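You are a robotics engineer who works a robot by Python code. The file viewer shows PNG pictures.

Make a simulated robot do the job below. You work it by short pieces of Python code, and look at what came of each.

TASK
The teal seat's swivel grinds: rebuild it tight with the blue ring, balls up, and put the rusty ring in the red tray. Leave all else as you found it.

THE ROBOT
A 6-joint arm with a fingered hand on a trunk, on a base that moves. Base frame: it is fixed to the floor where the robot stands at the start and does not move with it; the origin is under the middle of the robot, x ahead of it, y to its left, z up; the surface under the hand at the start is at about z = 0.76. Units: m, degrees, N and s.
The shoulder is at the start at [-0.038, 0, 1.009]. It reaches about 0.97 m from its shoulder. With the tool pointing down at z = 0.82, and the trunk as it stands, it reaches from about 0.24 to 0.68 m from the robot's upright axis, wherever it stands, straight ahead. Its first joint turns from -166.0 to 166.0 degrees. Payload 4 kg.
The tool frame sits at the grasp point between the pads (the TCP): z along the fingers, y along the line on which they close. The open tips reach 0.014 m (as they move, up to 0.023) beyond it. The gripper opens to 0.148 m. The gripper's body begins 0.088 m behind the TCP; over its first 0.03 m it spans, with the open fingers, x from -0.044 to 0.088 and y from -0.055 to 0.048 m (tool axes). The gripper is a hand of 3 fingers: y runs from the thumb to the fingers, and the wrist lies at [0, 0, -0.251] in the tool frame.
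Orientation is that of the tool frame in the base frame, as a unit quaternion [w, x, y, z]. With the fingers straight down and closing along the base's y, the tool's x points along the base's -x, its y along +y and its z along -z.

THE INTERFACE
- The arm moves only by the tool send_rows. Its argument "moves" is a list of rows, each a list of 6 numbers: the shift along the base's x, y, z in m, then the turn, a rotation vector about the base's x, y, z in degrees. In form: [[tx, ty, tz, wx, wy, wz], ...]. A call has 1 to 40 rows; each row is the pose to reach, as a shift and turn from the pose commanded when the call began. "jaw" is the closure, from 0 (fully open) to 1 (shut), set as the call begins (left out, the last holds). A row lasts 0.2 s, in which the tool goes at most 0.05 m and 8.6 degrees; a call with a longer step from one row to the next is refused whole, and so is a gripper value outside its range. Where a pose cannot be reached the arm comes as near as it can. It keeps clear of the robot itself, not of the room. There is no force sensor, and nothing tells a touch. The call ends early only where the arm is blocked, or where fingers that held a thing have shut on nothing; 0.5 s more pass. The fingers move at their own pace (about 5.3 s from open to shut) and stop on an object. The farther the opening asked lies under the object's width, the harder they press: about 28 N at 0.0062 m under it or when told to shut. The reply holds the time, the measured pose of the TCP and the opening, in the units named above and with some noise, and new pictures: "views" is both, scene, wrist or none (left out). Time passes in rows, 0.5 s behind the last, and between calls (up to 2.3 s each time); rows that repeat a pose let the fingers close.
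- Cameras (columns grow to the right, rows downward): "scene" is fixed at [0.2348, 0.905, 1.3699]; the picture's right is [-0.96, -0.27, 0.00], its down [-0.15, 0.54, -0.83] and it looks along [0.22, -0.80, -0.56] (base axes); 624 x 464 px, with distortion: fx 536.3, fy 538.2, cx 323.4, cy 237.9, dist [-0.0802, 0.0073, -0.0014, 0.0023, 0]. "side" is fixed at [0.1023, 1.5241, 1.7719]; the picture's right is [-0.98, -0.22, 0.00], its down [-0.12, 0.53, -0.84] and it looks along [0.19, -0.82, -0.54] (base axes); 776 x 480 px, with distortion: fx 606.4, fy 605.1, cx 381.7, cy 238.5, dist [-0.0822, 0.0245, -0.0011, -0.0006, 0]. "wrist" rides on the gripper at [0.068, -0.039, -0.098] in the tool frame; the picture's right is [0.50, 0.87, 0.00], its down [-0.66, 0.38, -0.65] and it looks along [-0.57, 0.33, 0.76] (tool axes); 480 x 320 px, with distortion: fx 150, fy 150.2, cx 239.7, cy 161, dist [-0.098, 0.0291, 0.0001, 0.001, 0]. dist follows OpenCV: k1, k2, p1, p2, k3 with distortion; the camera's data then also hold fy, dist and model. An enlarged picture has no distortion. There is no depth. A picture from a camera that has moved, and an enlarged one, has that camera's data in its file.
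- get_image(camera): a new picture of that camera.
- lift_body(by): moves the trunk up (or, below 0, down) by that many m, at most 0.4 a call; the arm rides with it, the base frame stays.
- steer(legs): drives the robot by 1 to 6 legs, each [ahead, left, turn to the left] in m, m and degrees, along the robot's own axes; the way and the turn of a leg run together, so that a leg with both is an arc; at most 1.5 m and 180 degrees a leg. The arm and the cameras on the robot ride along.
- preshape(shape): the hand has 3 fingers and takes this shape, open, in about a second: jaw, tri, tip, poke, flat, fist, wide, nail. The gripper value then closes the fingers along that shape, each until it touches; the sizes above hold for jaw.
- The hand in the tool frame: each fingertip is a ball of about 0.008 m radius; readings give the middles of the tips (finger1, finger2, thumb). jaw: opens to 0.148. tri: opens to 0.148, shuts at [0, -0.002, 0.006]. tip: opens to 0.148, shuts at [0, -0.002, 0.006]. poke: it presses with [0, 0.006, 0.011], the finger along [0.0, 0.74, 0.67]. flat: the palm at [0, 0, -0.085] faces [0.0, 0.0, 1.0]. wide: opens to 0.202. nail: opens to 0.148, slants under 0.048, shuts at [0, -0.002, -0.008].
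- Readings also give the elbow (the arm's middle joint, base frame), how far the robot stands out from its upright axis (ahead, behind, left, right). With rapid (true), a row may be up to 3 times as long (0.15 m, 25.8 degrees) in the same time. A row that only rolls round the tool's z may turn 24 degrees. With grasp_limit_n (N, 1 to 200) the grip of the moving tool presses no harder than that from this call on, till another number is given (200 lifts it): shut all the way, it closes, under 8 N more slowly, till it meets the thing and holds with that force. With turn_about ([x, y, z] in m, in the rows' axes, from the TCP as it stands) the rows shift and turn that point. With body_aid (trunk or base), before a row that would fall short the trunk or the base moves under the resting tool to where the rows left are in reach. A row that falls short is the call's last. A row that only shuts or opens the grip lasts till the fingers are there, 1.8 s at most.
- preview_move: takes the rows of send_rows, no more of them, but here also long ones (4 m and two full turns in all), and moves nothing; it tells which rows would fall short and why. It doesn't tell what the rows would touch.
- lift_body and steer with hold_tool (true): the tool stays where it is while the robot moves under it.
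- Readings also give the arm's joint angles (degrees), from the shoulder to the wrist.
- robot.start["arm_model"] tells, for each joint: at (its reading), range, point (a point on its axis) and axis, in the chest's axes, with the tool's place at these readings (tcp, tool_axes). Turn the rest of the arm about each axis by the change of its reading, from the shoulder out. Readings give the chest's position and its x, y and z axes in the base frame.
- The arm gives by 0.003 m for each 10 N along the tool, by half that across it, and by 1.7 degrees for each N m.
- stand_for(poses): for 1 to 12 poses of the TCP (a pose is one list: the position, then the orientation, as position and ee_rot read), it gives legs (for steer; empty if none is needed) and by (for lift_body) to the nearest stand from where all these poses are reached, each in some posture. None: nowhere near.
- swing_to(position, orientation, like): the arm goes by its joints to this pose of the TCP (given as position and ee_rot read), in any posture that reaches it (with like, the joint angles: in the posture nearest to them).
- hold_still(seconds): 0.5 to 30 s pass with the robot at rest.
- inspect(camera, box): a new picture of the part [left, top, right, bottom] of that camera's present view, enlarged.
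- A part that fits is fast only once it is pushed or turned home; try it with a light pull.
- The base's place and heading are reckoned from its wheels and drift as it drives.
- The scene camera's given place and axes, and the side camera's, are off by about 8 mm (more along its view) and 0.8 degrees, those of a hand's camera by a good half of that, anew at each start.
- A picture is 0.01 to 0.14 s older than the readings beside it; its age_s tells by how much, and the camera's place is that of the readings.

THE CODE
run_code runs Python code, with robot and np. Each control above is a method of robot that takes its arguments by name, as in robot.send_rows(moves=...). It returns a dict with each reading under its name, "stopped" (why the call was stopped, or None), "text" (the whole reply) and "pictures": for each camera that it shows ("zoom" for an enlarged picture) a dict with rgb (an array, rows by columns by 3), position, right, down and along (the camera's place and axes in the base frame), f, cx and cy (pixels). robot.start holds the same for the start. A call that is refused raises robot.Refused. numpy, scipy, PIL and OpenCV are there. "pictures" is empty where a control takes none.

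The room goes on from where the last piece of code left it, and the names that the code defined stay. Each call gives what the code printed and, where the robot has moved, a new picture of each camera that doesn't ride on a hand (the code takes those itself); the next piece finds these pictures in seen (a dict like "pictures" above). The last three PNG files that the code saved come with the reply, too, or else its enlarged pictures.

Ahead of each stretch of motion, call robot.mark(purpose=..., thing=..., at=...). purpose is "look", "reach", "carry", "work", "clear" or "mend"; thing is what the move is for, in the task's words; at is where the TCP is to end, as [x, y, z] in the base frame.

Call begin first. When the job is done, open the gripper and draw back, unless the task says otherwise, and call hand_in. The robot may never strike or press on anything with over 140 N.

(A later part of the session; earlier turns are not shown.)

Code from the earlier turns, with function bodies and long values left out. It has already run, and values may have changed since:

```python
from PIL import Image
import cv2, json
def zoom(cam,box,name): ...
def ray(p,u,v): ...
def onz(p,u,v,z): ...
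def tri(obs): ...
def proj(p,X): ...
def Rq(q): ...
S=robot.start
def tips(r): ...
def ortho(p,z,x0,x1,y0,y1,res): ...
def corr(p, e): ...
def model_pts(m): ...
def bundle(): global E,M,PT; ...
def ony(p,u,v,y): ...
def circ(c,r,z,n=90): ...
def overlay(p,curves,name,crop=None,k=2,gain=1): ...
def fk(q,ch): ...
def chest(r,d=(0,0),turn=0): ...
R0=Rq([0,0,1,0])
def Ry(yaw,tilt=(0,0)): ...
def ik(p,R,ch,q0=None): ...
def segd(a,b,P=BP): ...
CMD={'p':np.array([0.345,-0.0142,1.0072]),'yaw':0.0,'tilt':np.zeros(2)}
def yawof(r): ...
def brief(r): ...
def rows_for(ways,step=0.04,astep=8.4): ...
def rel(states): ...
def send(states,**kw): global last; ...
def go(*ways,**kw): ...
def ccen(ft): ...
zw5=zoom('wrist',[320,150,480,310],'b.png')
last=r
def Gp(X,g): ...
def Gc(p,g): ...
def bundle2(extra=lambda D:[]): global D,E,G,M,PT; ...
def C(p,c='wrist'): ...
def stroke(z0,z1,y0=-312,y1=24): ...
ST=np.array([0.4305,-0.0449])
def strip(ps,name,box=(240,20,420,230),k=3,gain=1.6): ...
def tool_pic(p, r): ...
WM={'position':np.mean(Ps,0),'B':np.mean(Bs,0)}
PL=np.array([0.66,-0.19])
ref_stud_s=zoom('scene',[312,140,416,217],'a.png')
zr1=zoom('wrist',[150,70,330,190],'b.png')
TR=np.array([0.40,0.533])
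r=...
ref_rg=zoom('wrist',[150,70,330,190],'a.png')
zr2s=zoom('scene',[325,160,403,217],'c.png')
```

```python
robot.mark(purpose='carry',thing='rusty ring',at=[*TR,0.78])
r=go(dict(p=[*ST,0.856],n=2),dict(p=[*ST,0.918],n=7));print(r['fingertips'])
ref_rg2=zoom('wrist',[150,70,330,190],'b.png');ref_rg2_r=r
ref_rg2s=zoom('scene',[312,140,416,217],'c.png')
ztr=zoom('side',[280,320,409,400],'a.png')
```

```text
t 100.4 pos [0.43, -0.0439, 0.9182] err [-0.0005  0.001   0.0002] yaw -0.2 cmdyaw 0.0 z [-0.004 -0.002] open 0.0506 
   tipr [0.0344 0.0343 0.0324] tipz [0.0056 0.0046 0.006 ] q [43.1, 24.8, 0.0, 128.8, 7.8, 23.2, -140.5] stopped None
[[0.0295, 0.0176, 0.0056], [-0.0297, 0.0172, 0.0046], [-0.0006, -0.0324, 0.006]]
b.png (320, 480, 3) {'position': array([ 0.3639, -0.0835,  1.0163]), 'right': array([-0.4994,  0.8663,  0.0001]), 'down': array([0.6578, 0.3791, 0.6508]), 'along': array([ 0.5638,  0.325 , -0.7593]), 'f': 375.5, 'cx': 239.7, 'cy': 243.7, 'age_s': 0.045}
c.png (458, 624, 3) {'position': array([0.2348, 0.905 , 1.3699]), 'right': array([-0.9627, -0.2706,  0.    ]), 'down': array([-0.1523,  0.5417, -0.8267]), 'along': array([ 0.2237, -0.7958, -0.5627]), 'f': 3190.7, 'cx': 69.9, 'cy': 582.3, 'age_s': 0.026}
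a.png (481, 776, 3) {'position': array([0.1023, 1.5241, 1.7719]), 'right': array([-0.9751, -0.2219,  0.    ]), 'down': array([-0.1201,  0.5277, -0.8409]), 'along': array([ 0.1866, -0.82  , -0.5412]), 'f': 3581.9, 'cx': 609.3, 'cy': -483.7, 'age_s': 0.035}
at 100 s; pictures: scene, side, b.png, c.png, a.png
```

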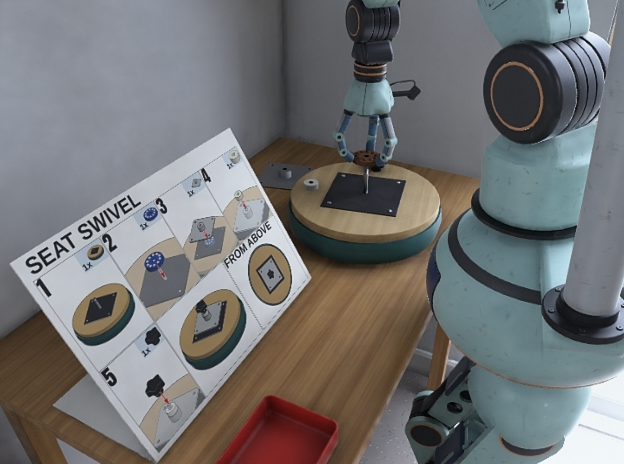

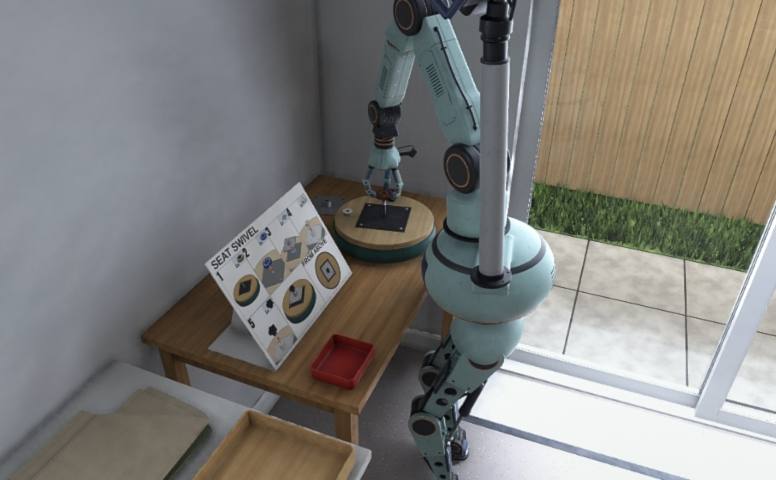

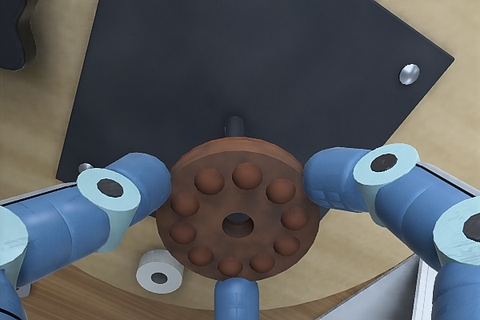

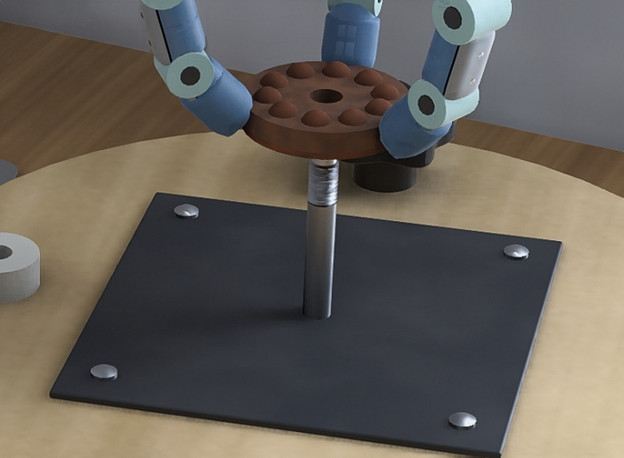

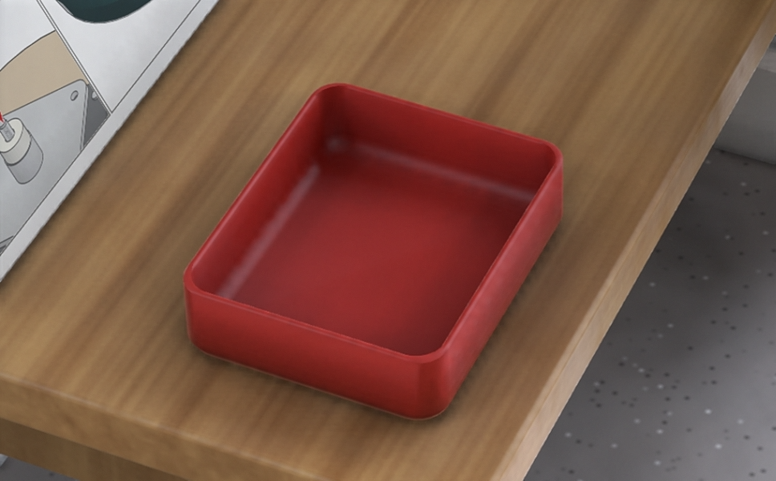

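```python
p=C(ztr,'side');ZT=0.756
for h in(0.03,0.035,0.04):
    print(h,[onz(p,*uv,ZT+h)[:2] for uv in((215,301),(400,358))],[onz(p,*uv,ZT+0.001)[:2] for uv in((215,357),(400,415))])
ztr2=zoom('scene',[210,380,350,464],'c.png')
im=np.hstack([ortho(q,ZT+0.035,0.31,0.49,0.44,0.63,0.0004) for q in(p,C(ztr2,'scene'))]);Image.fromarray(im).save('a.png')
# finger 2 profile in its own plane (azimuth 30 deg) from the scene picture at the grip
q=C(zr2s,'scene');a=np.radians(30);e=np.array([np.cos(a),np.sin(a),0]);c0=np.array([0.431,-0.0455,0.8468])
rs=np.arange(0.09,0.0,-0.0002);zs_=np.arange(0.07,-0.025,-0.0002)
P=(c0+e*rs[None,:,None]+np.array([0,0,1])*zs_[:,None,None]);uv=proj(q,P.reshape(-1,3))
im=cv2.remap(q['rgb'],uv[0].reshape(P.shape[:2]).astype('f4'),uv[1].reshape(P.shape[:2]).astype('f4'),cv2.INTER_CUBIC)
im[::50]=255;im[:,::50]=255
Image.fromarray(im).resize((900,950)).save('b.png')
```

```text
0.03 [array([0.4528, 0.5868]), array([0.3764, 0.6   ])] [array([0.4542, 0.5878]), array([0.3769, 0.6012])]
0.035 [array([0.451 , 0.5915]), array([0.3749, 0.6046])] [array([0.4542, 0.5878]), array([0.3769, 0.6012])]
0.04 [array([0.4492, 0.5962]), array([0.3735, 0.6093])] [array([0.4542, 0.5878]), array([0.3769, 0.6012])]
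c.png (458, 624, 3) {'position': array([0.2348, 0.905 , 1.3699]), 'right': array([-0.9627, -0.2706,  0.    ]), 'down': array([-0.1523,  0.5417, -0.8267]), 'along': array([ 0.2237, -0.7958, -0.5627]), 'f': 2343.7, 'cx': 507.0, 'cy': -585.2, 'age_s': 0.026}
at 100 s; pictures: c.png, a.png, b.png
```

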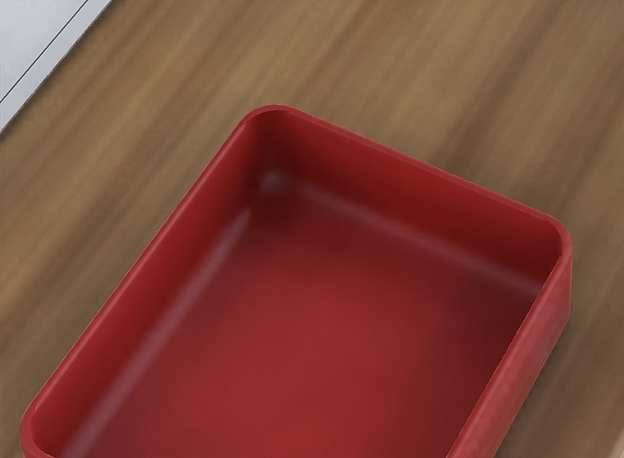

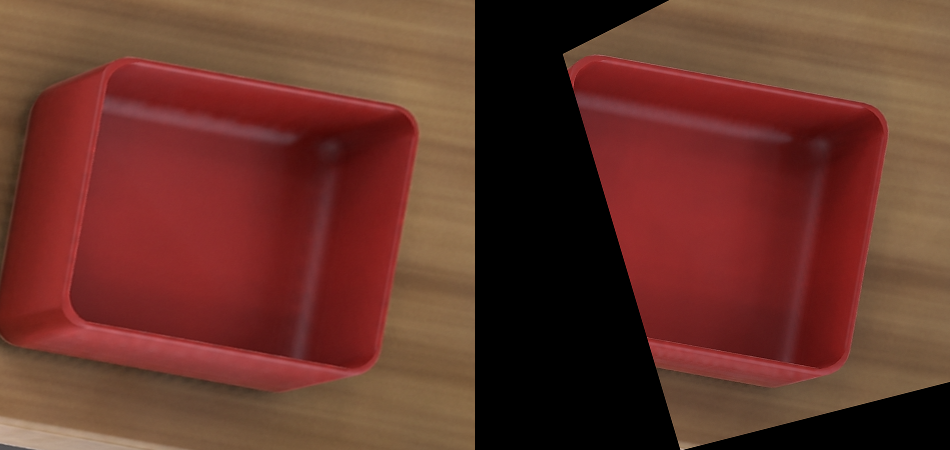

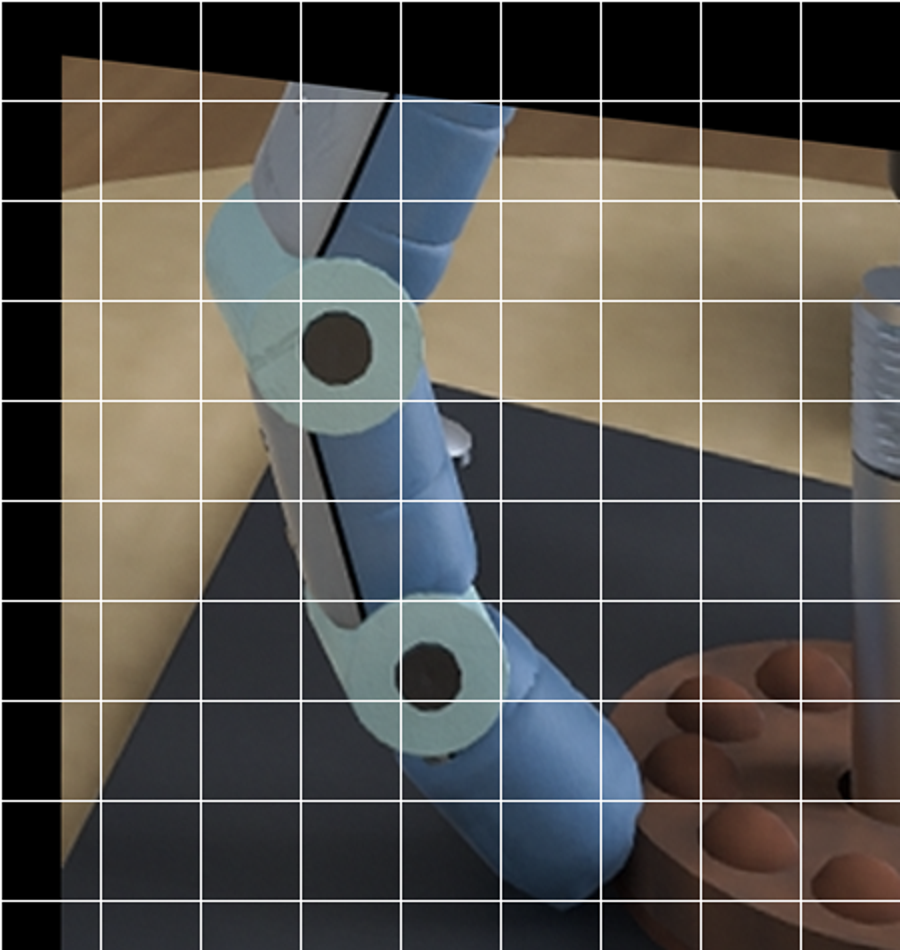

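```python
from scipy.interpolate import CubicSpline, PchipInterpolator
def spline(ways,step=0.042,astep=8.0,ease=True):
    cur=np.r_[CMD['p'],CMD['yaw'],CMD['tilt']];W=[cur]
    for w in ways:
        W.append(np.r_[w.get('p',W[-1][:3]),w.get('yaw',W[-1][3]),w.get('tilt',W[-1][4:])])
    W=np.array(W);dd=lambda X:np.maximum(np.linalg.norm(np.diff(X[:,:3],axis=0),axis=1)/step,np.linalg.norm(np.diff(X[:,3:],axis=0),axis=1)/astep)
    s=np.r_[0,np.cumsum(dd(W))];X=PchipInterpolator(s,W)(np.linspace(0,s[-1],2000));L=np.r_[0,np.cumsum(dd(X))]
    n=int(np.ceil(L[-1]+1.5));w=np.ones(n);w[0]=w[-1]=0.45
    if n>3:w[1]=w[-2]=0.8
    t=np.cumsum(w)/w.sum()*L[-1]
    return [np.array([np.interp(ti,L,X[:,j]) for j in range(6)]) for ti in t]
TR=np.array([0.416,0.530])
robot.mark(purpose='carry',thing='rusty ring',at=[*TR,0.779])
st=spline([dict(p=[0.46,0.08,0.935],yaw=4),dict(p=[0.475,0.22,0.935],yaw=9),dict(p=[0.455,0.40,0.91],yaw=15),dict(p=[0.422,0.515,0.865],yaw=19),dict(p=[*TR,0.825],yaw=20)])
pv=robot.preview_move(moves=rel(st));print(pv['text'])
if pv['text'].startswith('every'):
    r=send(st,views='wrist');print(r['fingertips'])
    ztr3=zoom('wrist',[105,20,375,200],'a.png')
    Image.fromarray(ortho(C(ztr3),0.788,0.31,0.49,0.44,0.63,0.0004)).save('b.png')
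```

```text
every row is in reach
fingertips at the last pose, as now bent (base frame): [[0.382, 0.536, 0.819], [0.437, 0.556, 0.82], [0.427, 0.5, 0.819]]
t 104.2 pos [0.4146, 0.532, 0.8262] err [-0.0014  0.002   0.0012] yaw 19.9 cmdyaw 20.0 z [-0.0052 -0.005 ] open 0.0501 
   tipr [0.0344 0.0343 0.0324] tipz [0.0056 0.0046 0.006 ] q [-50.1, 41.3, 0.0, 121.8, -14.9, 14.7, -46.0] stopped None
[[0.0295, 0.0176, 0.0056], [-0.0297, 0.0172, 0.0046], [-0.0006, -0.0324, 0.006]]
a.png (320, 480, 3) {'position': array([0.3657, 0.4713, 0.9236]), 'right': array([-0.7664,  0.6424, -0.0009]), 'down': array([0.4878, 0.5829, 0.6498]), 'along': array([ 0.418 ,  0.4976, -0.7601]), 'f': 245.4, 'cx': 240.4, 'cy': 251.1, 'age_s': 0.046}
at 104 s; pictures: scene, side, a.png, b.png
```

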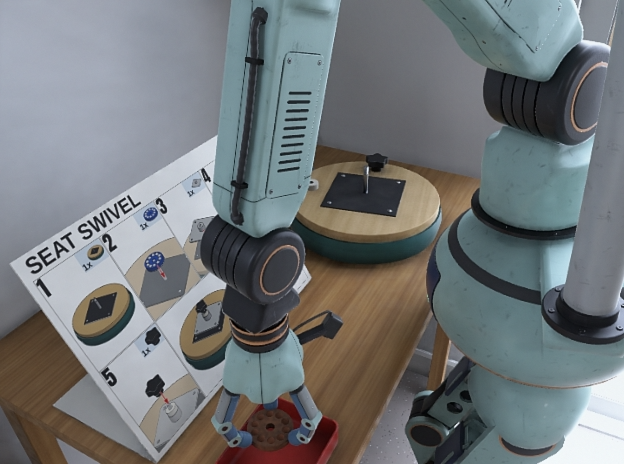

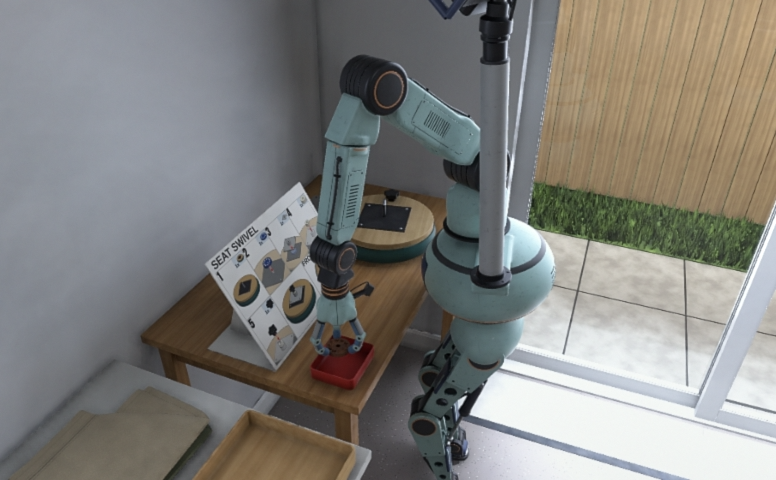

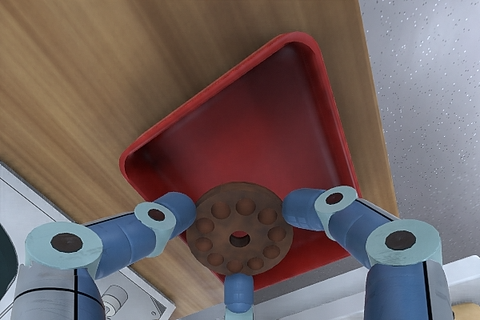

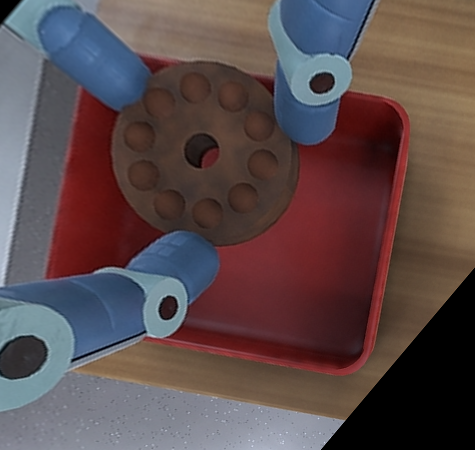

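```python
TR=np.array([0.4175,0.537])
r=go(dict(p=[*TR,0.805],n=2),dict(p=[*TR,0.786],n=2),dict(p=[*TR,0.779],n=2));print(r['fingertips'])
zz=zoom('side',[280,320,409,400],'a.png')
robot.mark(purpose='clear',thing='rusty ring',at=[*TR,0.83])
r=go(dict(n=1),dict(p=[*TR,0.795],n=2),dict(p=[*TR,0.83]),jaw=0.575)
zz=zoom('wrist',[105,20,375,200],'b.png')
```

```text
t 105.7 pos [0.4167, 0.5374, 0.7787] err [-0.0008  0.0004 -0.0003] yaw 19.9 cmdyaw 20.0 z [-0.0056 -0.003 ] open 0.0501 
   tipr [0.0344 0.0343 0.0324] tipz [0.0056 0.0046 0.006 ] q [-50.1, 48.6, 0.0, 118.3, -19.8, 10.9, -40.9] stopped None
[[0.0295, 0.0176, 0.0056], [-0.0297, 0.0172, 0.0046], [-0.0006, -0.0324, 0.006]]
a.png (481, 776, 3) {'position': array([0.1023, 1.5241, 1.7719]), 'right': array([-0.9751, -0.2219,  0.    ]), 'down': array([-0.1201,  0.5277, -0.8409]), 'along': array([ 0.1866, -0.82  , -0.5412]), 'f': 3581.9, 'cx': 609.3, 'cy': -483.7, 'age_s': 0.021}
t 107.6 pos [0.4159, 0.5377, 0.831] err [-0.0016  0.0007  0.001 ] yaw 19.9 cmdyaw 20.0 z [0. 0.] open 0.0626 
   tipr [0.0397 0.0393 0.04  ] tipz [0.0059 0.0061 0.0064] q [-50.4, 40.8, 0.0, 120.9, -13.7, 15.8, -46.9] stopped None
b.png (320, 480, 3) {'position': array([0.3675, 0.4758, 0.9293]), 'right': array([-0.767 ,  0.6416,  0.0001]), 'down': array([0.487 , 0.5819, 0.6513]), 'along': array([ 0.4178,  0.4997, -0.7588]), 'f': 245.4, 'cx': 240.4, 'cy': 251.1, 'age_s': 0.031}
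at 108 s; pictures: scene, side, a.png, b.png
```

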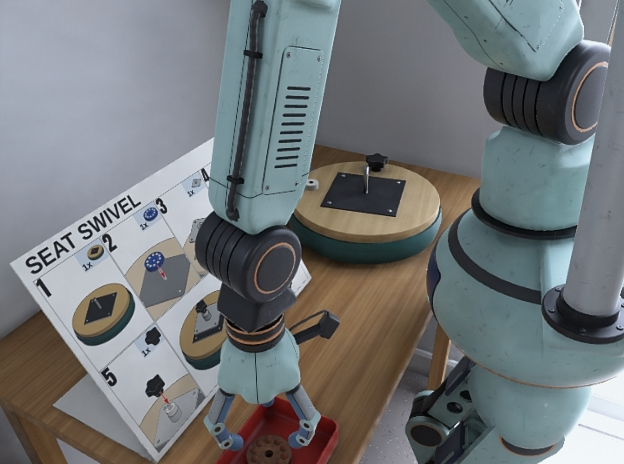

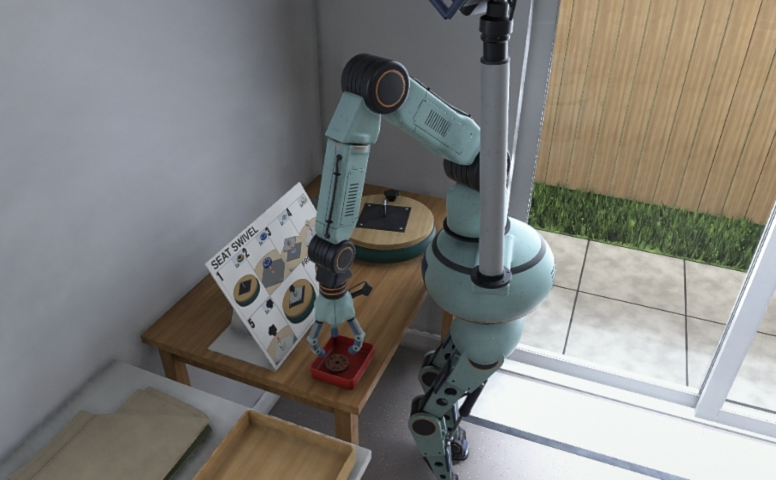

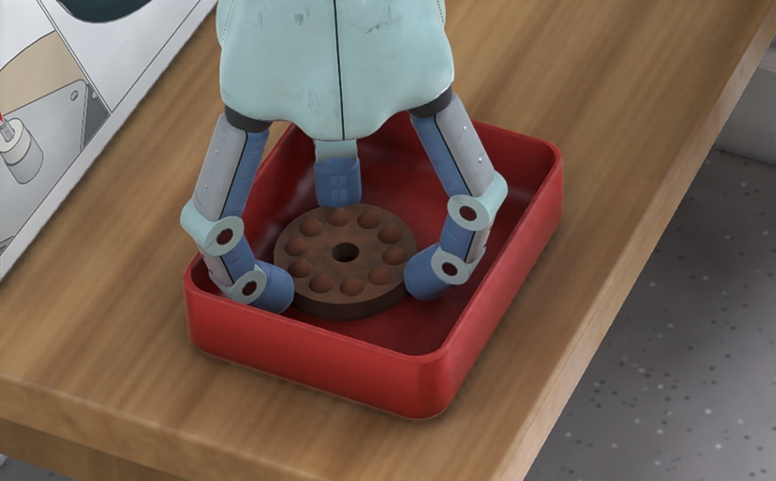

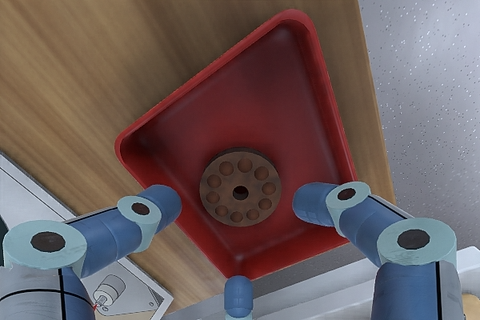

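```python
print('topL',tri([(C(S['pictures']['scene'],'scene'),10,264),(C(S['pictures']['side'],'side'),205,264),(Gc(C(zw5),G),321,269)]))
bb=np.array([0.476,0.175,0.757]);bt=np.array([0.626,0.147,1.027]);bl_=np.array([0.076,0.408,0])
BP=np.array([bb+(bt-bb)*s+bl_*t for s in np.linspace(0,1,40) for t in np.linspace(0,1,50)])
wn=np.array([0.985,-0.174,0]);w0=np.array([0.7587,-0.4182,0])
def hand_spheres(op):
    d=(op-0.051)/2;L=[]
    for a in np.radians([30,150,270]):
        for rr,z in((0.034+d,0.008),(0.049+0.8*d,-0.006),(0.054+0.7*d,-0.022),(0.0585+0.55*d,-0.039),(0.05+0.3*d,-0.06)):L.append([rr*np.cos(a),rr*np.sin(a),z,0.012])
    L+=[[0,0,-0.1,0.055],[0,0,-0.14,0.045],[0,0,-0.19,0.035],[0,0,-0.251,0.05],[0.078,-0.045,-0.112,0.028]]
    return np.array(L)
def check(st,op=0.072):
    ch=chest(last);q=np.array(last['joint angles'])
    for s in st:
        R=Ry(s[3],s[4:]);q,e=ik(s[:3],R,ch,q);_,_,P=fk(q,ch);H=hand_spheres(op);X=s[:3]+H[:,:3]@R.T
        db=min(np.linalg.norm(BP-x,axis=1).min()-h for x,h in zip(X,H[:,3]));dw=(-(X-w0)@wn-H[:,3]).min()
        print(s[:4].round(3),'hand-board %.3f wall %.3f forearm axis %.3f'%(db,dw,segd(P[4],P[5])),q.round(0))
BR=np.array([0.7475,0.2085])
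st=spline([dict(p=[0.44,0.50,0.93],yaw=24),dict(p=[0.52,0.40,1.055],yaw=33),dict(p=[0.63,0.285,1.095],yaw=43),dict(p=[0.725,0.215,1.08],yaw=49),dict(p=[0.75,0.205,1.02],yaw=50),dict(p=[0.749,0.207,0.93]),dict(p=[*BR,0.83])])
check(st);check([np.r_[BR,0.774,50,0,0]])
print(robot.preview_move(moves=rel(st+[np.r_[BR,0.774,50,0,0]]))['text'])
```

```text
topL (array([0.6978, 0.5601, 1.0238]), array([0.0015, 0.0018, 0.0007]))
[ 0.42   0.532  0.848 20.572] hand-board 0.114 wall 0.444 forearm axis 0.276 [-50.  38.   0. 122. -13.  17. -49.]
[ 0.426  0.522  0.878 21.674] hand-board 0.122 wall 0.437 forearm axis 0.284 [-49.  33.   0. 123. -10.  21. -54.]
[ 0.435  0.508  0.915 23.235] hand-board 0.128 wall 0.425 forearm axis 0.292 [-47.  28.   0. 124.  -8.  25. -60.]
[ 0.447  0.49   0.949 25.013] hand-board 0.131 wall 0.410 forearm axis 0.297 [-44.  22.   0. 125.  -7.  30. -66.]
[ 0.462  0.47   0.981 26.851] hand-board 0.130 wall 0.392 forearm axis 0.304 [-40.  18.   0. 124.  -6.  34. -72.]
[ 0.479  0.448  1.011 28.785] hand-board 0.125 wall 0.371 forearm axis 0.311 [-37.  14.   0. 123.  -5.  39. -79.]
[ 0.499  0.424  1.037 30.887] hand-board 0.115 wall 0.347 forearm axis 0.317 [-32.  11.   0. 121.  -4.  44. -86.]
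[ 0.522  0.397  1.057 33.251] hand-board 0.099 wall 0.319 forearm axis 0.320 [-27.  10.   0. 118.  -3.  47. -94.]
[ 0.547  0.369  1.071 35.752] hand-board 0.080 wall 0.287 forearm axis 0.320 [ -22.   10.    0.  115.   -2.   50. -102.]
[ 0.574  0.34   1.083 38.246] hand-board 0.060 wall 0.254 forearm axis 0.322 [ -17.   11.    0.  111.   -2.   53. -110.]
[ 0.601  0.312  1.092 40.708] hand-board 0.048 wall 0.220 forearm axis 0.322 [ -13.   13.    0.  107.   -1.   56. -118.]
[ 0.631  0.284  1.095 43.081] hand-board 0.050 wall 0.184 forearm axis 0.321 [  -9.   16.    0.  101.   -1.   58. -124.]
[ 0.662  0.258  1.093 45.279] hand-board 0.049 wall 0.148 forearm axis 0.319 [  -5.   20.    0.   95.   -1.   60. -130.]
[ 0.695  0.234  1.089 47.335] hand-board 0.043 wall 0.110 forearm axis 0.318 [  -2.   25.    0.   89.   -0.   62. -135.]
[ 0.728  0.214  1.078 49.127] hand-board 0.053 wall 0.073 forearm axis 0.316 [  -0.   30.    0.   81.   -0.   64. -139.]
[ 0.746  0.206  1.043 49.857] hand-board 0.050 wall 0.053 forearm axis 0.289 [   1.   35.    0.   78.    0.   62. -141.]
[ 0.75   0.205  1.003 50.   ] hand-board 0.046 wall 0.049 forearm axis 0.253 [   1.   38.    0.   79.    0.   57. -141.]
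[ 0.749  0.206  0.962 50.   ] hand-board 0.049 wall 0.050 forearm axis 0.217 [   1.   42.    0.   81.    0.   53. -141.]
[ 0.749  0.207  0.921 50.   ] hand-board 0.055 wall 0.051 forearm axis 0.183 [   1.   45.    0.   82.    0.   48. -141.]
[ 0.748  0.208  0.881 50.   ] hand-board 0.064 wall 0.051 forearm axis 0.151 [   1.   49.    0.   82.    0.   44. -141.]
[ 0.748  0.208  0.848 50.   ] hand-board 0.070 wall 0.052 forearm axis 0.129 [   0.   52.    0.   81.    0.   42. -141.]
[ 0.748  0.208  0.83  50.   ] hand-board 0.071 wall 0.052 forearm axis 0.118 [   0.   54.    0.   81.    0.   40. -141.]
[ 0.748  0.208  0.774 50.   ] hand-board 0.058 wall 0.052 forearm axis 0.086 [   0.   61.    0.   78.    0.   36. -141.]
every row is in reach
fingertips at the last pose, as now bent (base frame): [[0.71, 0.195, 0.768], [0.754, 0.248, 0.768], [0.778, 0.183, 0.768]]
at 108 s; pictures: scene, side
```

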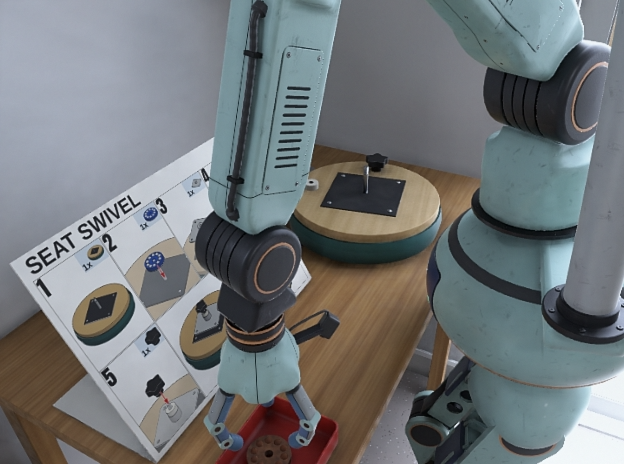

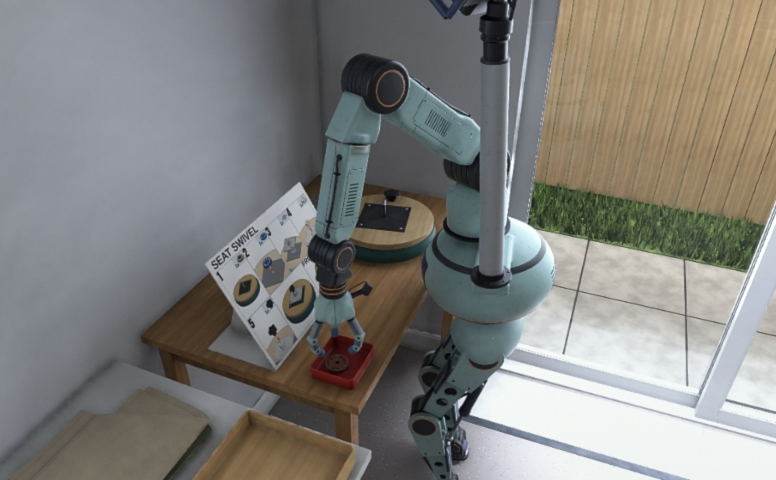

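```python
robot.mark(purpose='reach',thing='blue ring',at=[*BR,0.775])
r=send(st,jaw=0.51,views='wrist')
Image.fromarray(r['pictures']['wrist']['rgb']).save('c.png')
zb1=zoom('wrist',[165,50,315,150],'a.png')
def topview(p,c,z,rads,name=None,w=0.04,res=0.0001,gain=1.5):
    n=int(round(2*w/res));im=np.clip(ortho(p,z,c[0]-w,c[0]+w,c[1]-w,c[1]+w,res)[:n,:n]*float(gain),0,255).astype('u1').copy()
    for q in rads:cv2.circle(im,(n//2,n//2),int(round(q/res)),(255,0,0),1)
    if name:Image.fromarray(im).save(name)
    return im
topview(C(zb1),BR,0.767,[0.028,0.0057],'b.png');
```

```text
t 112.5 pos [0.7468, 0.2084, 0.8297] err [-0.0007 -0.0001 -0.0003] yaw 49.8 cmdyaw 50.0 z [-0.0063 -0.0007] open 0.0715 
   tipr [0.0445 0.0437 0.0446] tipz [0.0065 0.0065 0.0059] q [0.5, 54.5, 0.0, 80.5, 0.1, 40.5, -140.8] stopped None
a.png (320, 480, 3) {'position': array([0.7355, 0.1317, 0.9285]), 'right': array([-0.9845,  0.175 ,  0.0044]), 'down': array([0.1354, 0.745 , 0.6532]), 'along': array([ 0.111 ,  0.6438, -0.7571]), 'f': 445.0, 'cx': 239.6, 'cy': 352.5, 'age_s': 0.034}
at 112 s; pictures: scene, side, c.png, a.png, b.png
```

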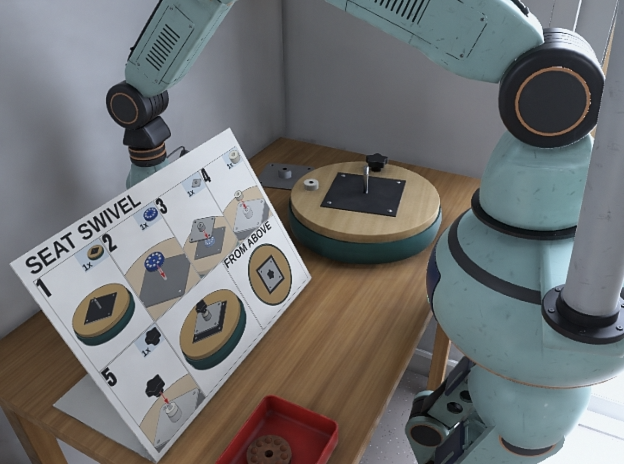

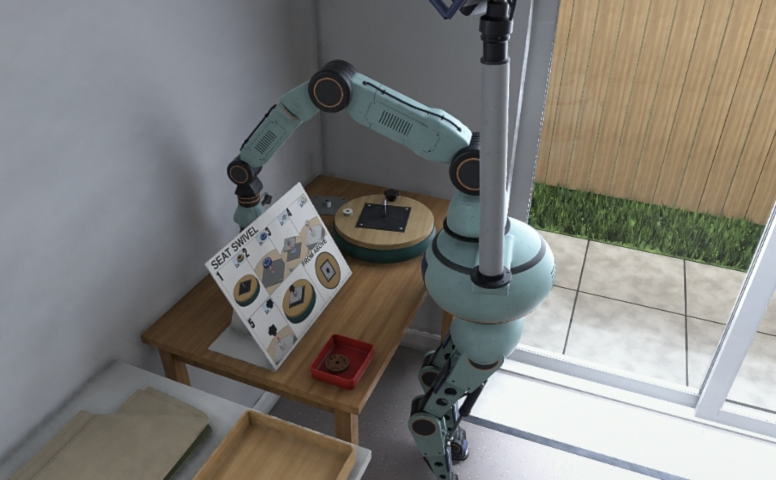

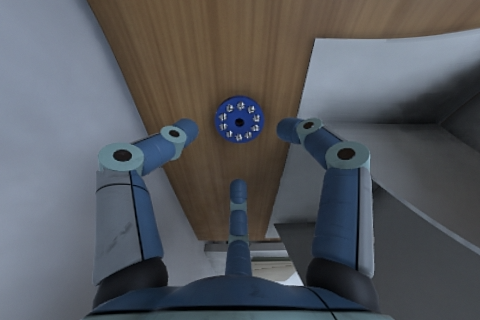

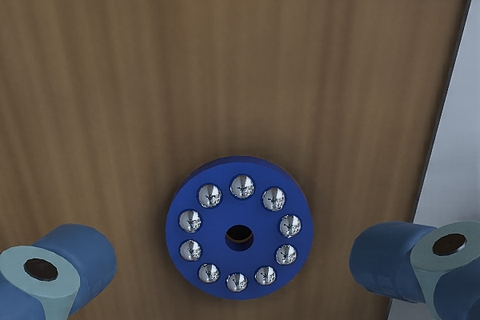

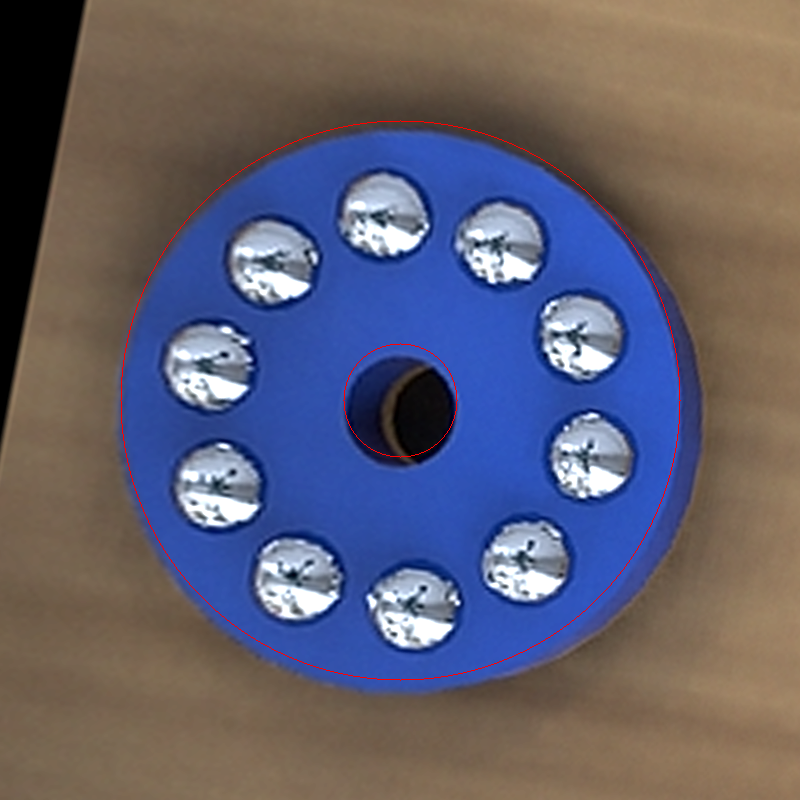

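```python
topview(C(zr1),ST,0.838,[0.028,0.0055],'a.png');
topview(C(ref_stud_s,'scene'),ST,0.838,[0.028,0.0055],'b.png');
```

```text
at 112 s; pictures: a.png, b.png
```

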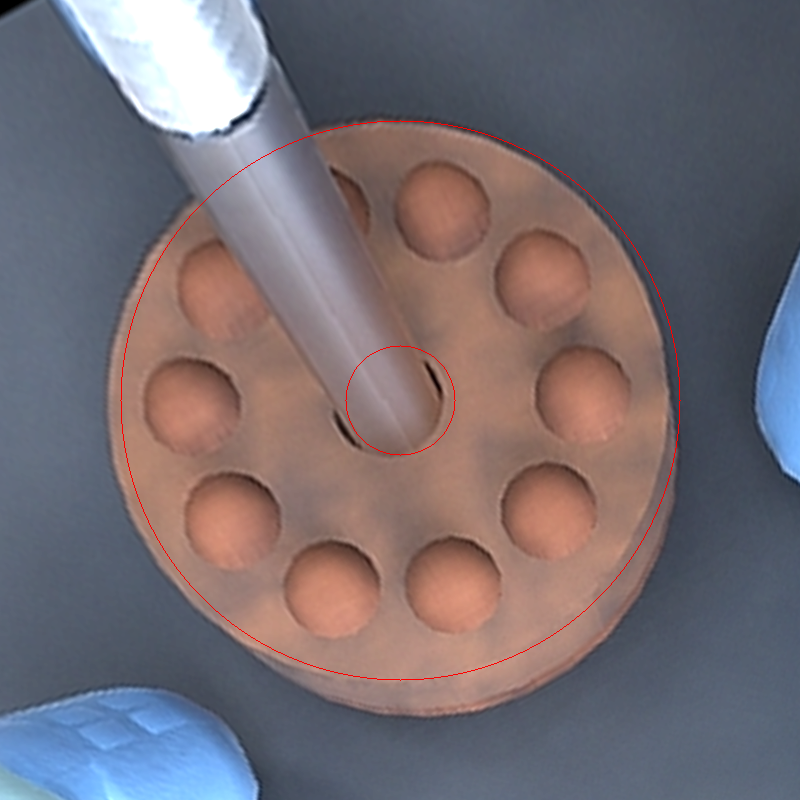

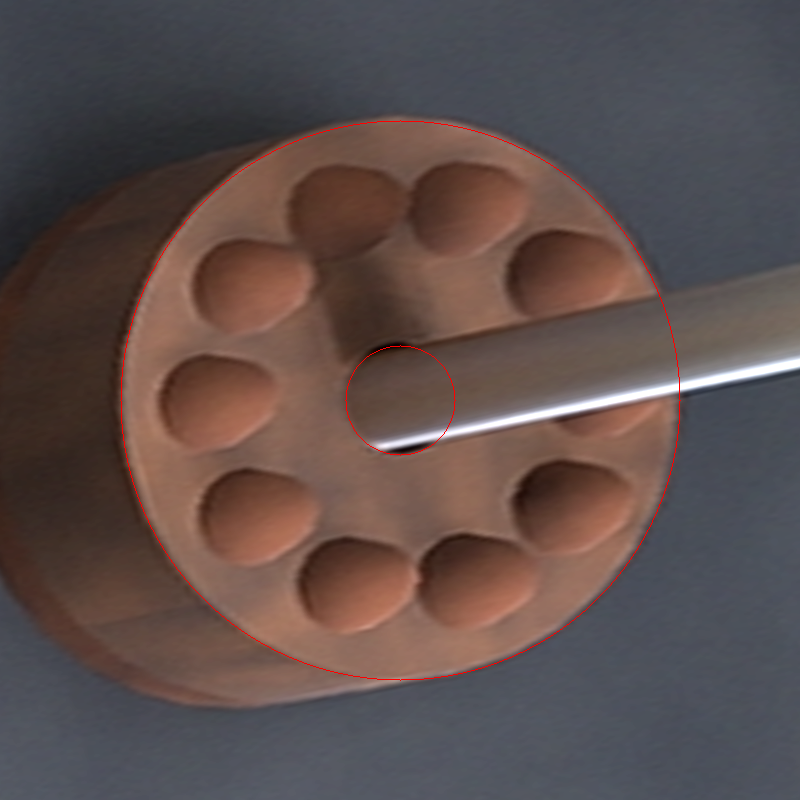

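```python
BR=np.array([0.7468,0.2083])
r=go(dict(p=[*BR,0.79],n=3),dict(p=[*BR,0.776],n=3))
zb2=zoom('wrist',[150,70,330,190],'a.png')
def TP(p):
    # wrist picture in a hand-fixed frame: TCP at origin, axes as the base's at yaw 0
    q=dict(p);q['position']=R0@WM['position'];q['right'],q['down'],q['along']=(R0@WM['B']).T
    return corr(q,E['wrist'])
Image.fromarray(np.hstack([topview(TP(p),[0,0],-0.0085,[0.028,0.0055],w=0.035,res=0.00012) for p in(zr1,zb2)])).save('b.png')
```

```text
t 114.0 pos [0.7457, 0.208, 0.7764] err [-0.0011 -0.0003  0.0004] yaw 49.8 cmdyaw 50.0 z [-0.0045  0.0001] open 0.0715 
   tipr [0.0445 0.0437 0.0446] tipz [0.0065 0.0065 0.0059] q [0.5, 60.8, 0.0, 77.7, 0.1, 36.8, -140.9] stopped None
a.png (320, 480, 3) {'position': array([0.7336, 0.1302, 0.8732]), 'right': array([-0.9843,  0.1765,  0.0041]), 'down': array([0.1362, 0.7442, 0.654 ]), 'along': array([ 0.1125,  0.6442, -0.7565]), 'f': 375.5, 'cx': 239.7, 'cy': 243.7, 'age_s': 0.018}
at 114 s; pictures: scene, side, a.png, b.png
```

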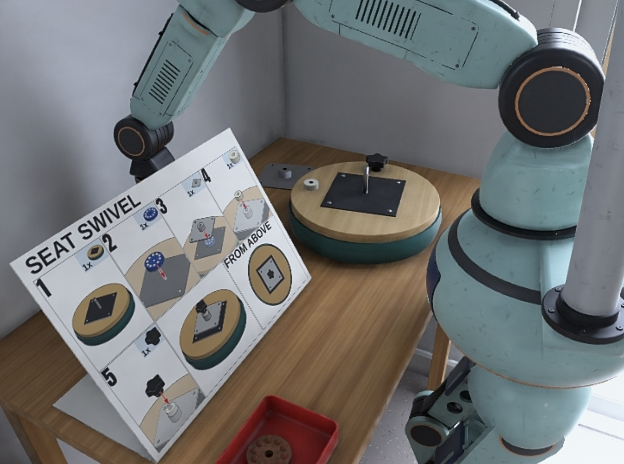

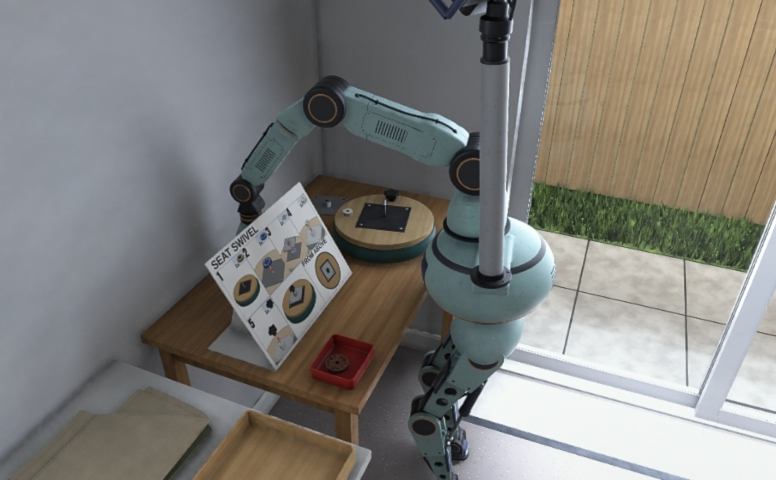

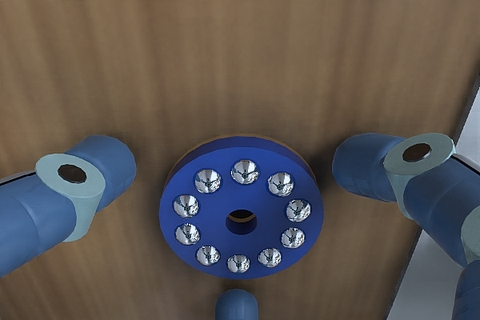

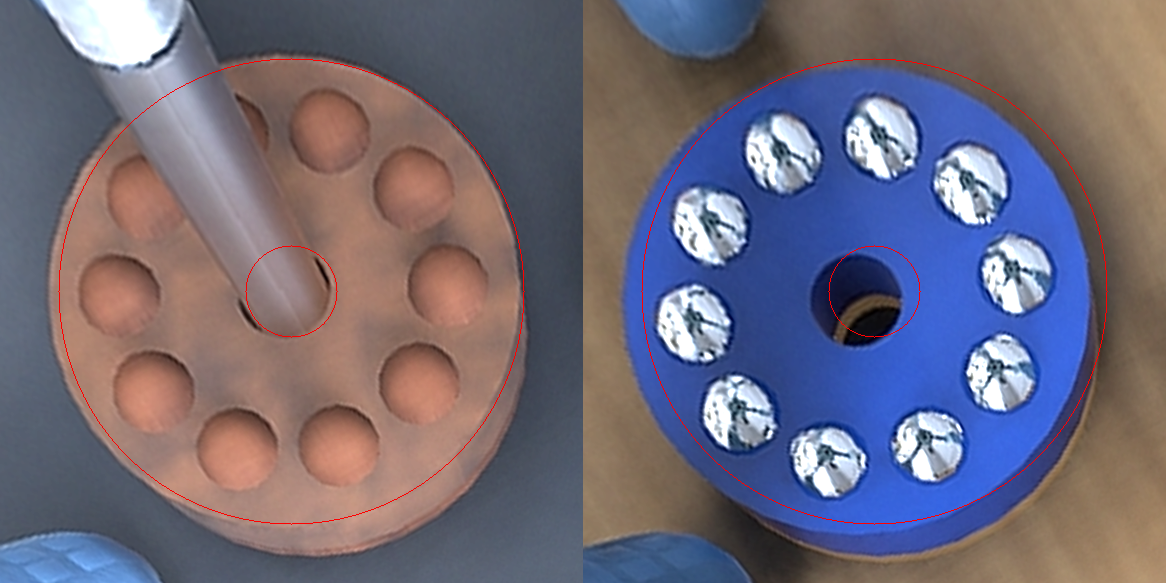

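```python
BR=BR+[-0.0017,0.0005]
r=go(dict(p=[*BR,0.7757]),dict(n=6),jaw=1.0,grasp_limit_n=10);print(r['fingertips'])
zb3=zoom('wrist',[150,70,330,190],'a.png')
if 0.047<r['opening']<0.0535:
    robot.mark(purpose='carry',thing='blue ring',at=[*ST,0.847])
    r=go(dict(p=[*BR,0.785],n=2),dict(p=[BR[0],BR[1]-0.004,0.815],n=2));print(r['fingertips'])
    zb4=zoom('wrist',[150,70,330,190],'a.png')
    Image.fromarray(np.hstack([topview(TP(p),[0,0],-0.0085,[0.028,0.0055],w=0.035,res=0.00012) for p in(ref_rg2,zb4)])).save('b.png')
st=spline([dict(p=[0.738,0.16,0.875],yaw=50),dict(p=[0.705,0.07,0.915],yaw=48),dict(p=[0.62,0.0,0.935],yaw=33),dict(p=[0.50,-0.038,0.937],yaw=12),dict(p=[0.44,-0.044,0.93],yaw=1),dict(p=[*ST,0.918],yaw=0)])
check(st,0.051)
```

```text
t 115.8 pos [0.7436, 0.2094, 0.7755] err [-0.0015  0.0006 -0.0002] yaw 49.8 cmdyaw 50.0 z [-0.0036 -0.0017] open 0.0489 
   tipr [0.0324 0.0327 0.0315] tipz [0.0063 0.0067 0.0061] q [0.4, 60.6, 0.0, 78.4, 0.1, 36.3, -140.8] stopped None
[[0.0278, 0.0167, 0.0063], [-0.0284, 0.0162, 0.0067], [0.0006, -0.0315, 0.0061]]
a.png (320, 480, 3) {'position': array([0.7323, 0.1314, 0.8738]), 'right': array([-0.9843,  0.1763,  0.0022]), 'down': array([0.1348, 0.7445, 0.6539]), 'along': array([ 0.1136,  0.6439, -0.7566]), 'f': 375.5, 'cx': 239.7, 'cy': 243.7, 'age_s': 0.018}
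t 117.1 pos [0.7449, 0.2054, 0.8141] err [-0.0002  0.0006 -0.0009] yaw 49.8 cmdyaw 50.0 z [-0.0036 -0.0017] open 0.0491 
   tipr [0.0324 0.0327 0.0315] tipz [0.0063 0.0067 0.0061] q [0.8, 56.0, 0.0, 80.4, 0.1, 39.0, -141.1] stopped None
[[0.0278, 0.0167, 0.0063], [-0.0284, 0.0162, 0.0067], [0.0006, -0.0315, 0.0061]]
a.png (320, 480, 3) {'position': array([0.7334, 0.1276, 0.9121]), 'right': array([-0.9846,  0.1748,  0.0018]), 'down': array([0.1334, 0.745 , 0.6536]), 'along': array([ 0.1128,  0.6438, -0.7569]), 'f': 375.5, 'cx': 239.7, 'cy': 243.7, 'age_s': 0.036}
[ 0.745  0.196  0.831 50.   ] hand-board 0.071 wall 0.058 forearm axis 0.118 [   2.   54.    0.   81.    0.   40. -142.]
[ 0.742  0.178  0.857 50.   ] hand-board 0.067 wall 0.058 forearm axis 0.134 [   3.   51.    0.   83.    0.   42. -144.]
[ 0.735  0.149  0.882 49.951] hand-board 0.061 wall 0.059 forearm axis 0.151 [   6.   48.    0.   84.    1.   43. -147.]
[ 0.725  0.114  0.899 49.41 ] hand-board 0.053 wall 0.063 forearm axis 0.162 [  10.   45.    0.   86.    1.   44. -150.]
[ 0.71   0.08   0.912 48.399] hand-board 0.054 wall 0.072 forearm axis 0.175 [  14.   43.    0.   88.    2.   44. -153.]
[ 0.688  0.049  0.922 45.729] hand-board 0.061 wall 0.090 forearm axis 0.189 [  17.   41.    0.   91.    2.   44. -155.]
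[ 0.658  0.023  0.93  40.267] hand-board 0.073 wall 0.119 forearm axis 0.203 [  21.   38.    0.   96.    3.   42. -153.]
[ 0.625  0.002  0.935 33.881] hand-board 0.090 wall 0.150 forearm axis 0.217 [  24.   35.    0.  101.    3.   40. -151.]
[ 0.589 -0.014  0.936 27.527] hand-board 0.105 wall 0.183 forearm axis 0.233 [  28.   32.    0.  107.    4.   37. -149.]
[ 0.551 -0.027  0.937 20.995] hand-board 0.122 wall 0.218 forearm axis 0.251 [  31.   30.    0.  112.    4.   34. -146.]
[ 0.512 -0.036  0.937 14.202] hand-board 0.142 wall 0.254 forearm axis 0.272 [  35.   27.    0.  118.    5.   32. -144.]
[ 0.473 -0.041  0.936  6.854] hand-board 0.163 wall 0.292 forearm axis 0.293 [  39.   25.    0.  123.    6.   29. -142.]
[ 0.442 -0.044  0.931  1.282] hand-board 0.180 wall 0.321 forearm axis 0.310 [  42.   24.    0.  127.    7.   26. -140.]
[ 0.43  -0.045  0.918  0.   ] hand-board 0.185 wall 0.331 forearm axis 0.312 [  43.   25.    0.  129.    9.   23. -141.]
at 117 s; pictures: scene, side, a.png, b.png
```

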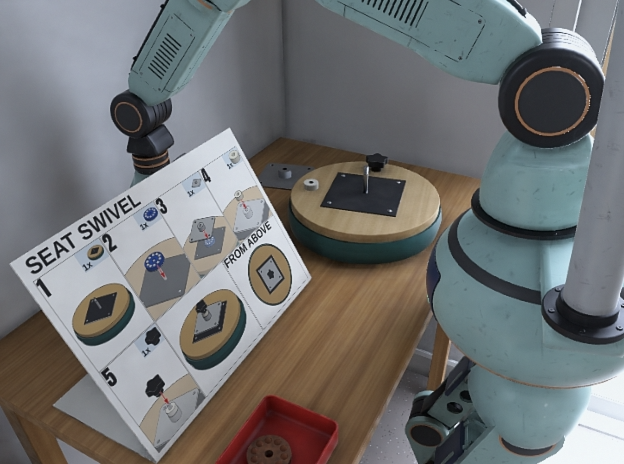

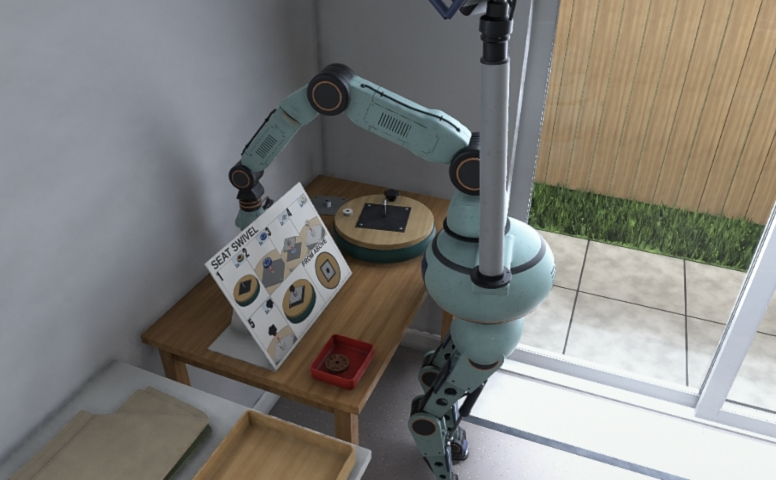

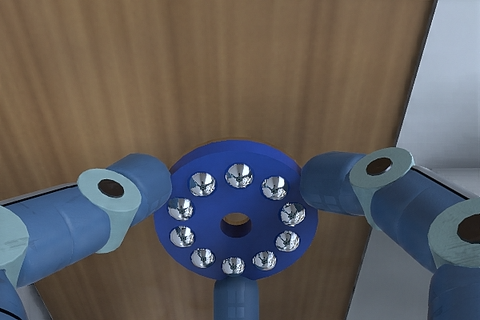

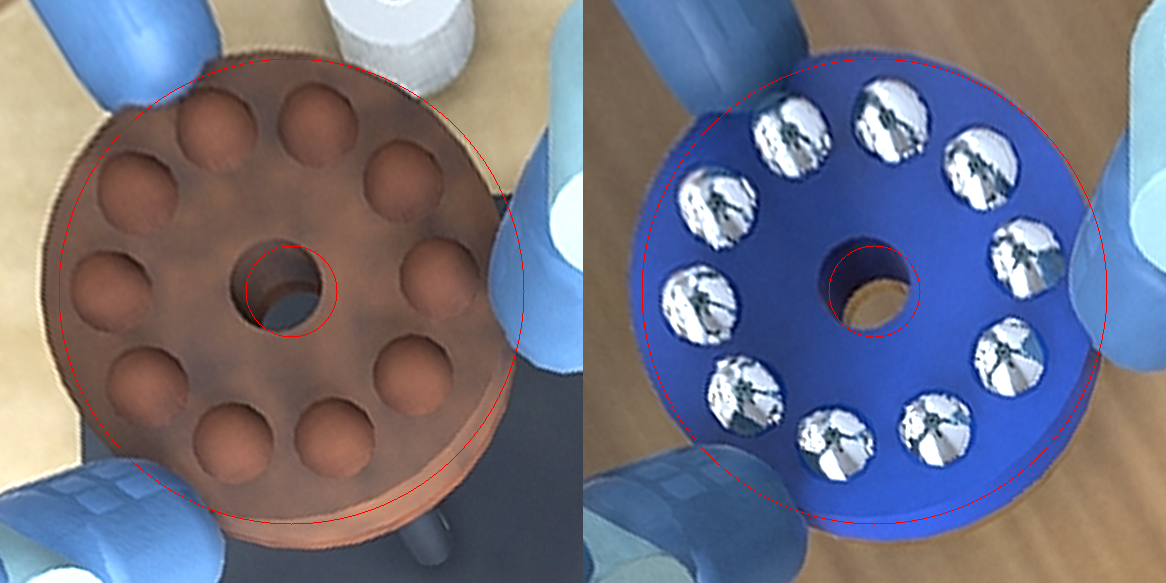

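```python
st=spline([dict(p=[0.738,0.16,0.875],yaw=50),dict(p=[0.705,0.07,0.915],yaw=48),dict(p=[0.62,0.0,0.935],yaw=33),dict(p=[0.50,-0.038,0.937],yaw=12),dict(p=[0.44,-0.044,0.93],yaw=1),dict(p=[*ST,0.921],yaw=0)],step=0.036)+[np.r_[ST,0.916,0,0,0],np.r_[ST,0.913,0,0,0]]
r=send(st);print(r['fingertips'])
zb5=zoom('wrist',[150,70,330,190],'a.png')
zb5s=zoom('scene',[312,140,416,217],'c.png')
Image.fromarray(np.hstack([topview(TP(p),[0,0],-0.0085,[0.028,0.0055],w=0.035,res=0.00012) for p in(ref_rg,zb5)])).save('b.png')
```

```text
t 121.1 pos [0.4297, -0.0439, 0.9139] err [-0.0008  0.001   0.0009] yaw 0.1 cmdyaw 0.0 z [-0.002 -0.   ] open 0.0491 
   tipr [0.0325 0.0327 0.0315] tipz [0.0056 0.0067 0.0061] q [43.2, 25.6, 0.0, 128.8, 8.3, 22.5, -141.2] stopped None
[[0.0288, 0.0151, 0.0056], [-0.0284, 0.0162, 0.0067], [0.0006, -0.0315, 0.0061]]
a.png (320, 480, 3) {'position': array([ 0.3636, -0.0842,  1.0122]), 'right': array([-0.5022,  0.8648,  0.0037]), 'down': array([0.6569, 0.3787, 0.6519]), 'along': array([ 0.5624,  0.3299, -0.7582]), 'f': 375.5, 'cx': 239.7, 'cy': 243.7, 'age_s': 0.037}
c.png (458, 624, 3) {'position': array([0.2348, 0.905 , 1.3699]), 'right': array([-0.9627, -0.2706,  0.    ]), 'down': array([-0.1523,  0.5417, -0.8267]), 'along': array([ 0.2237, -0.7958, -0.5627]), 'f': 3190.7, 'cx': 69.9, 'cy': 582.3, 'age_s': 0.019}
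at 121 s; pictures: scene, side, a.png, c.png, b.png
```

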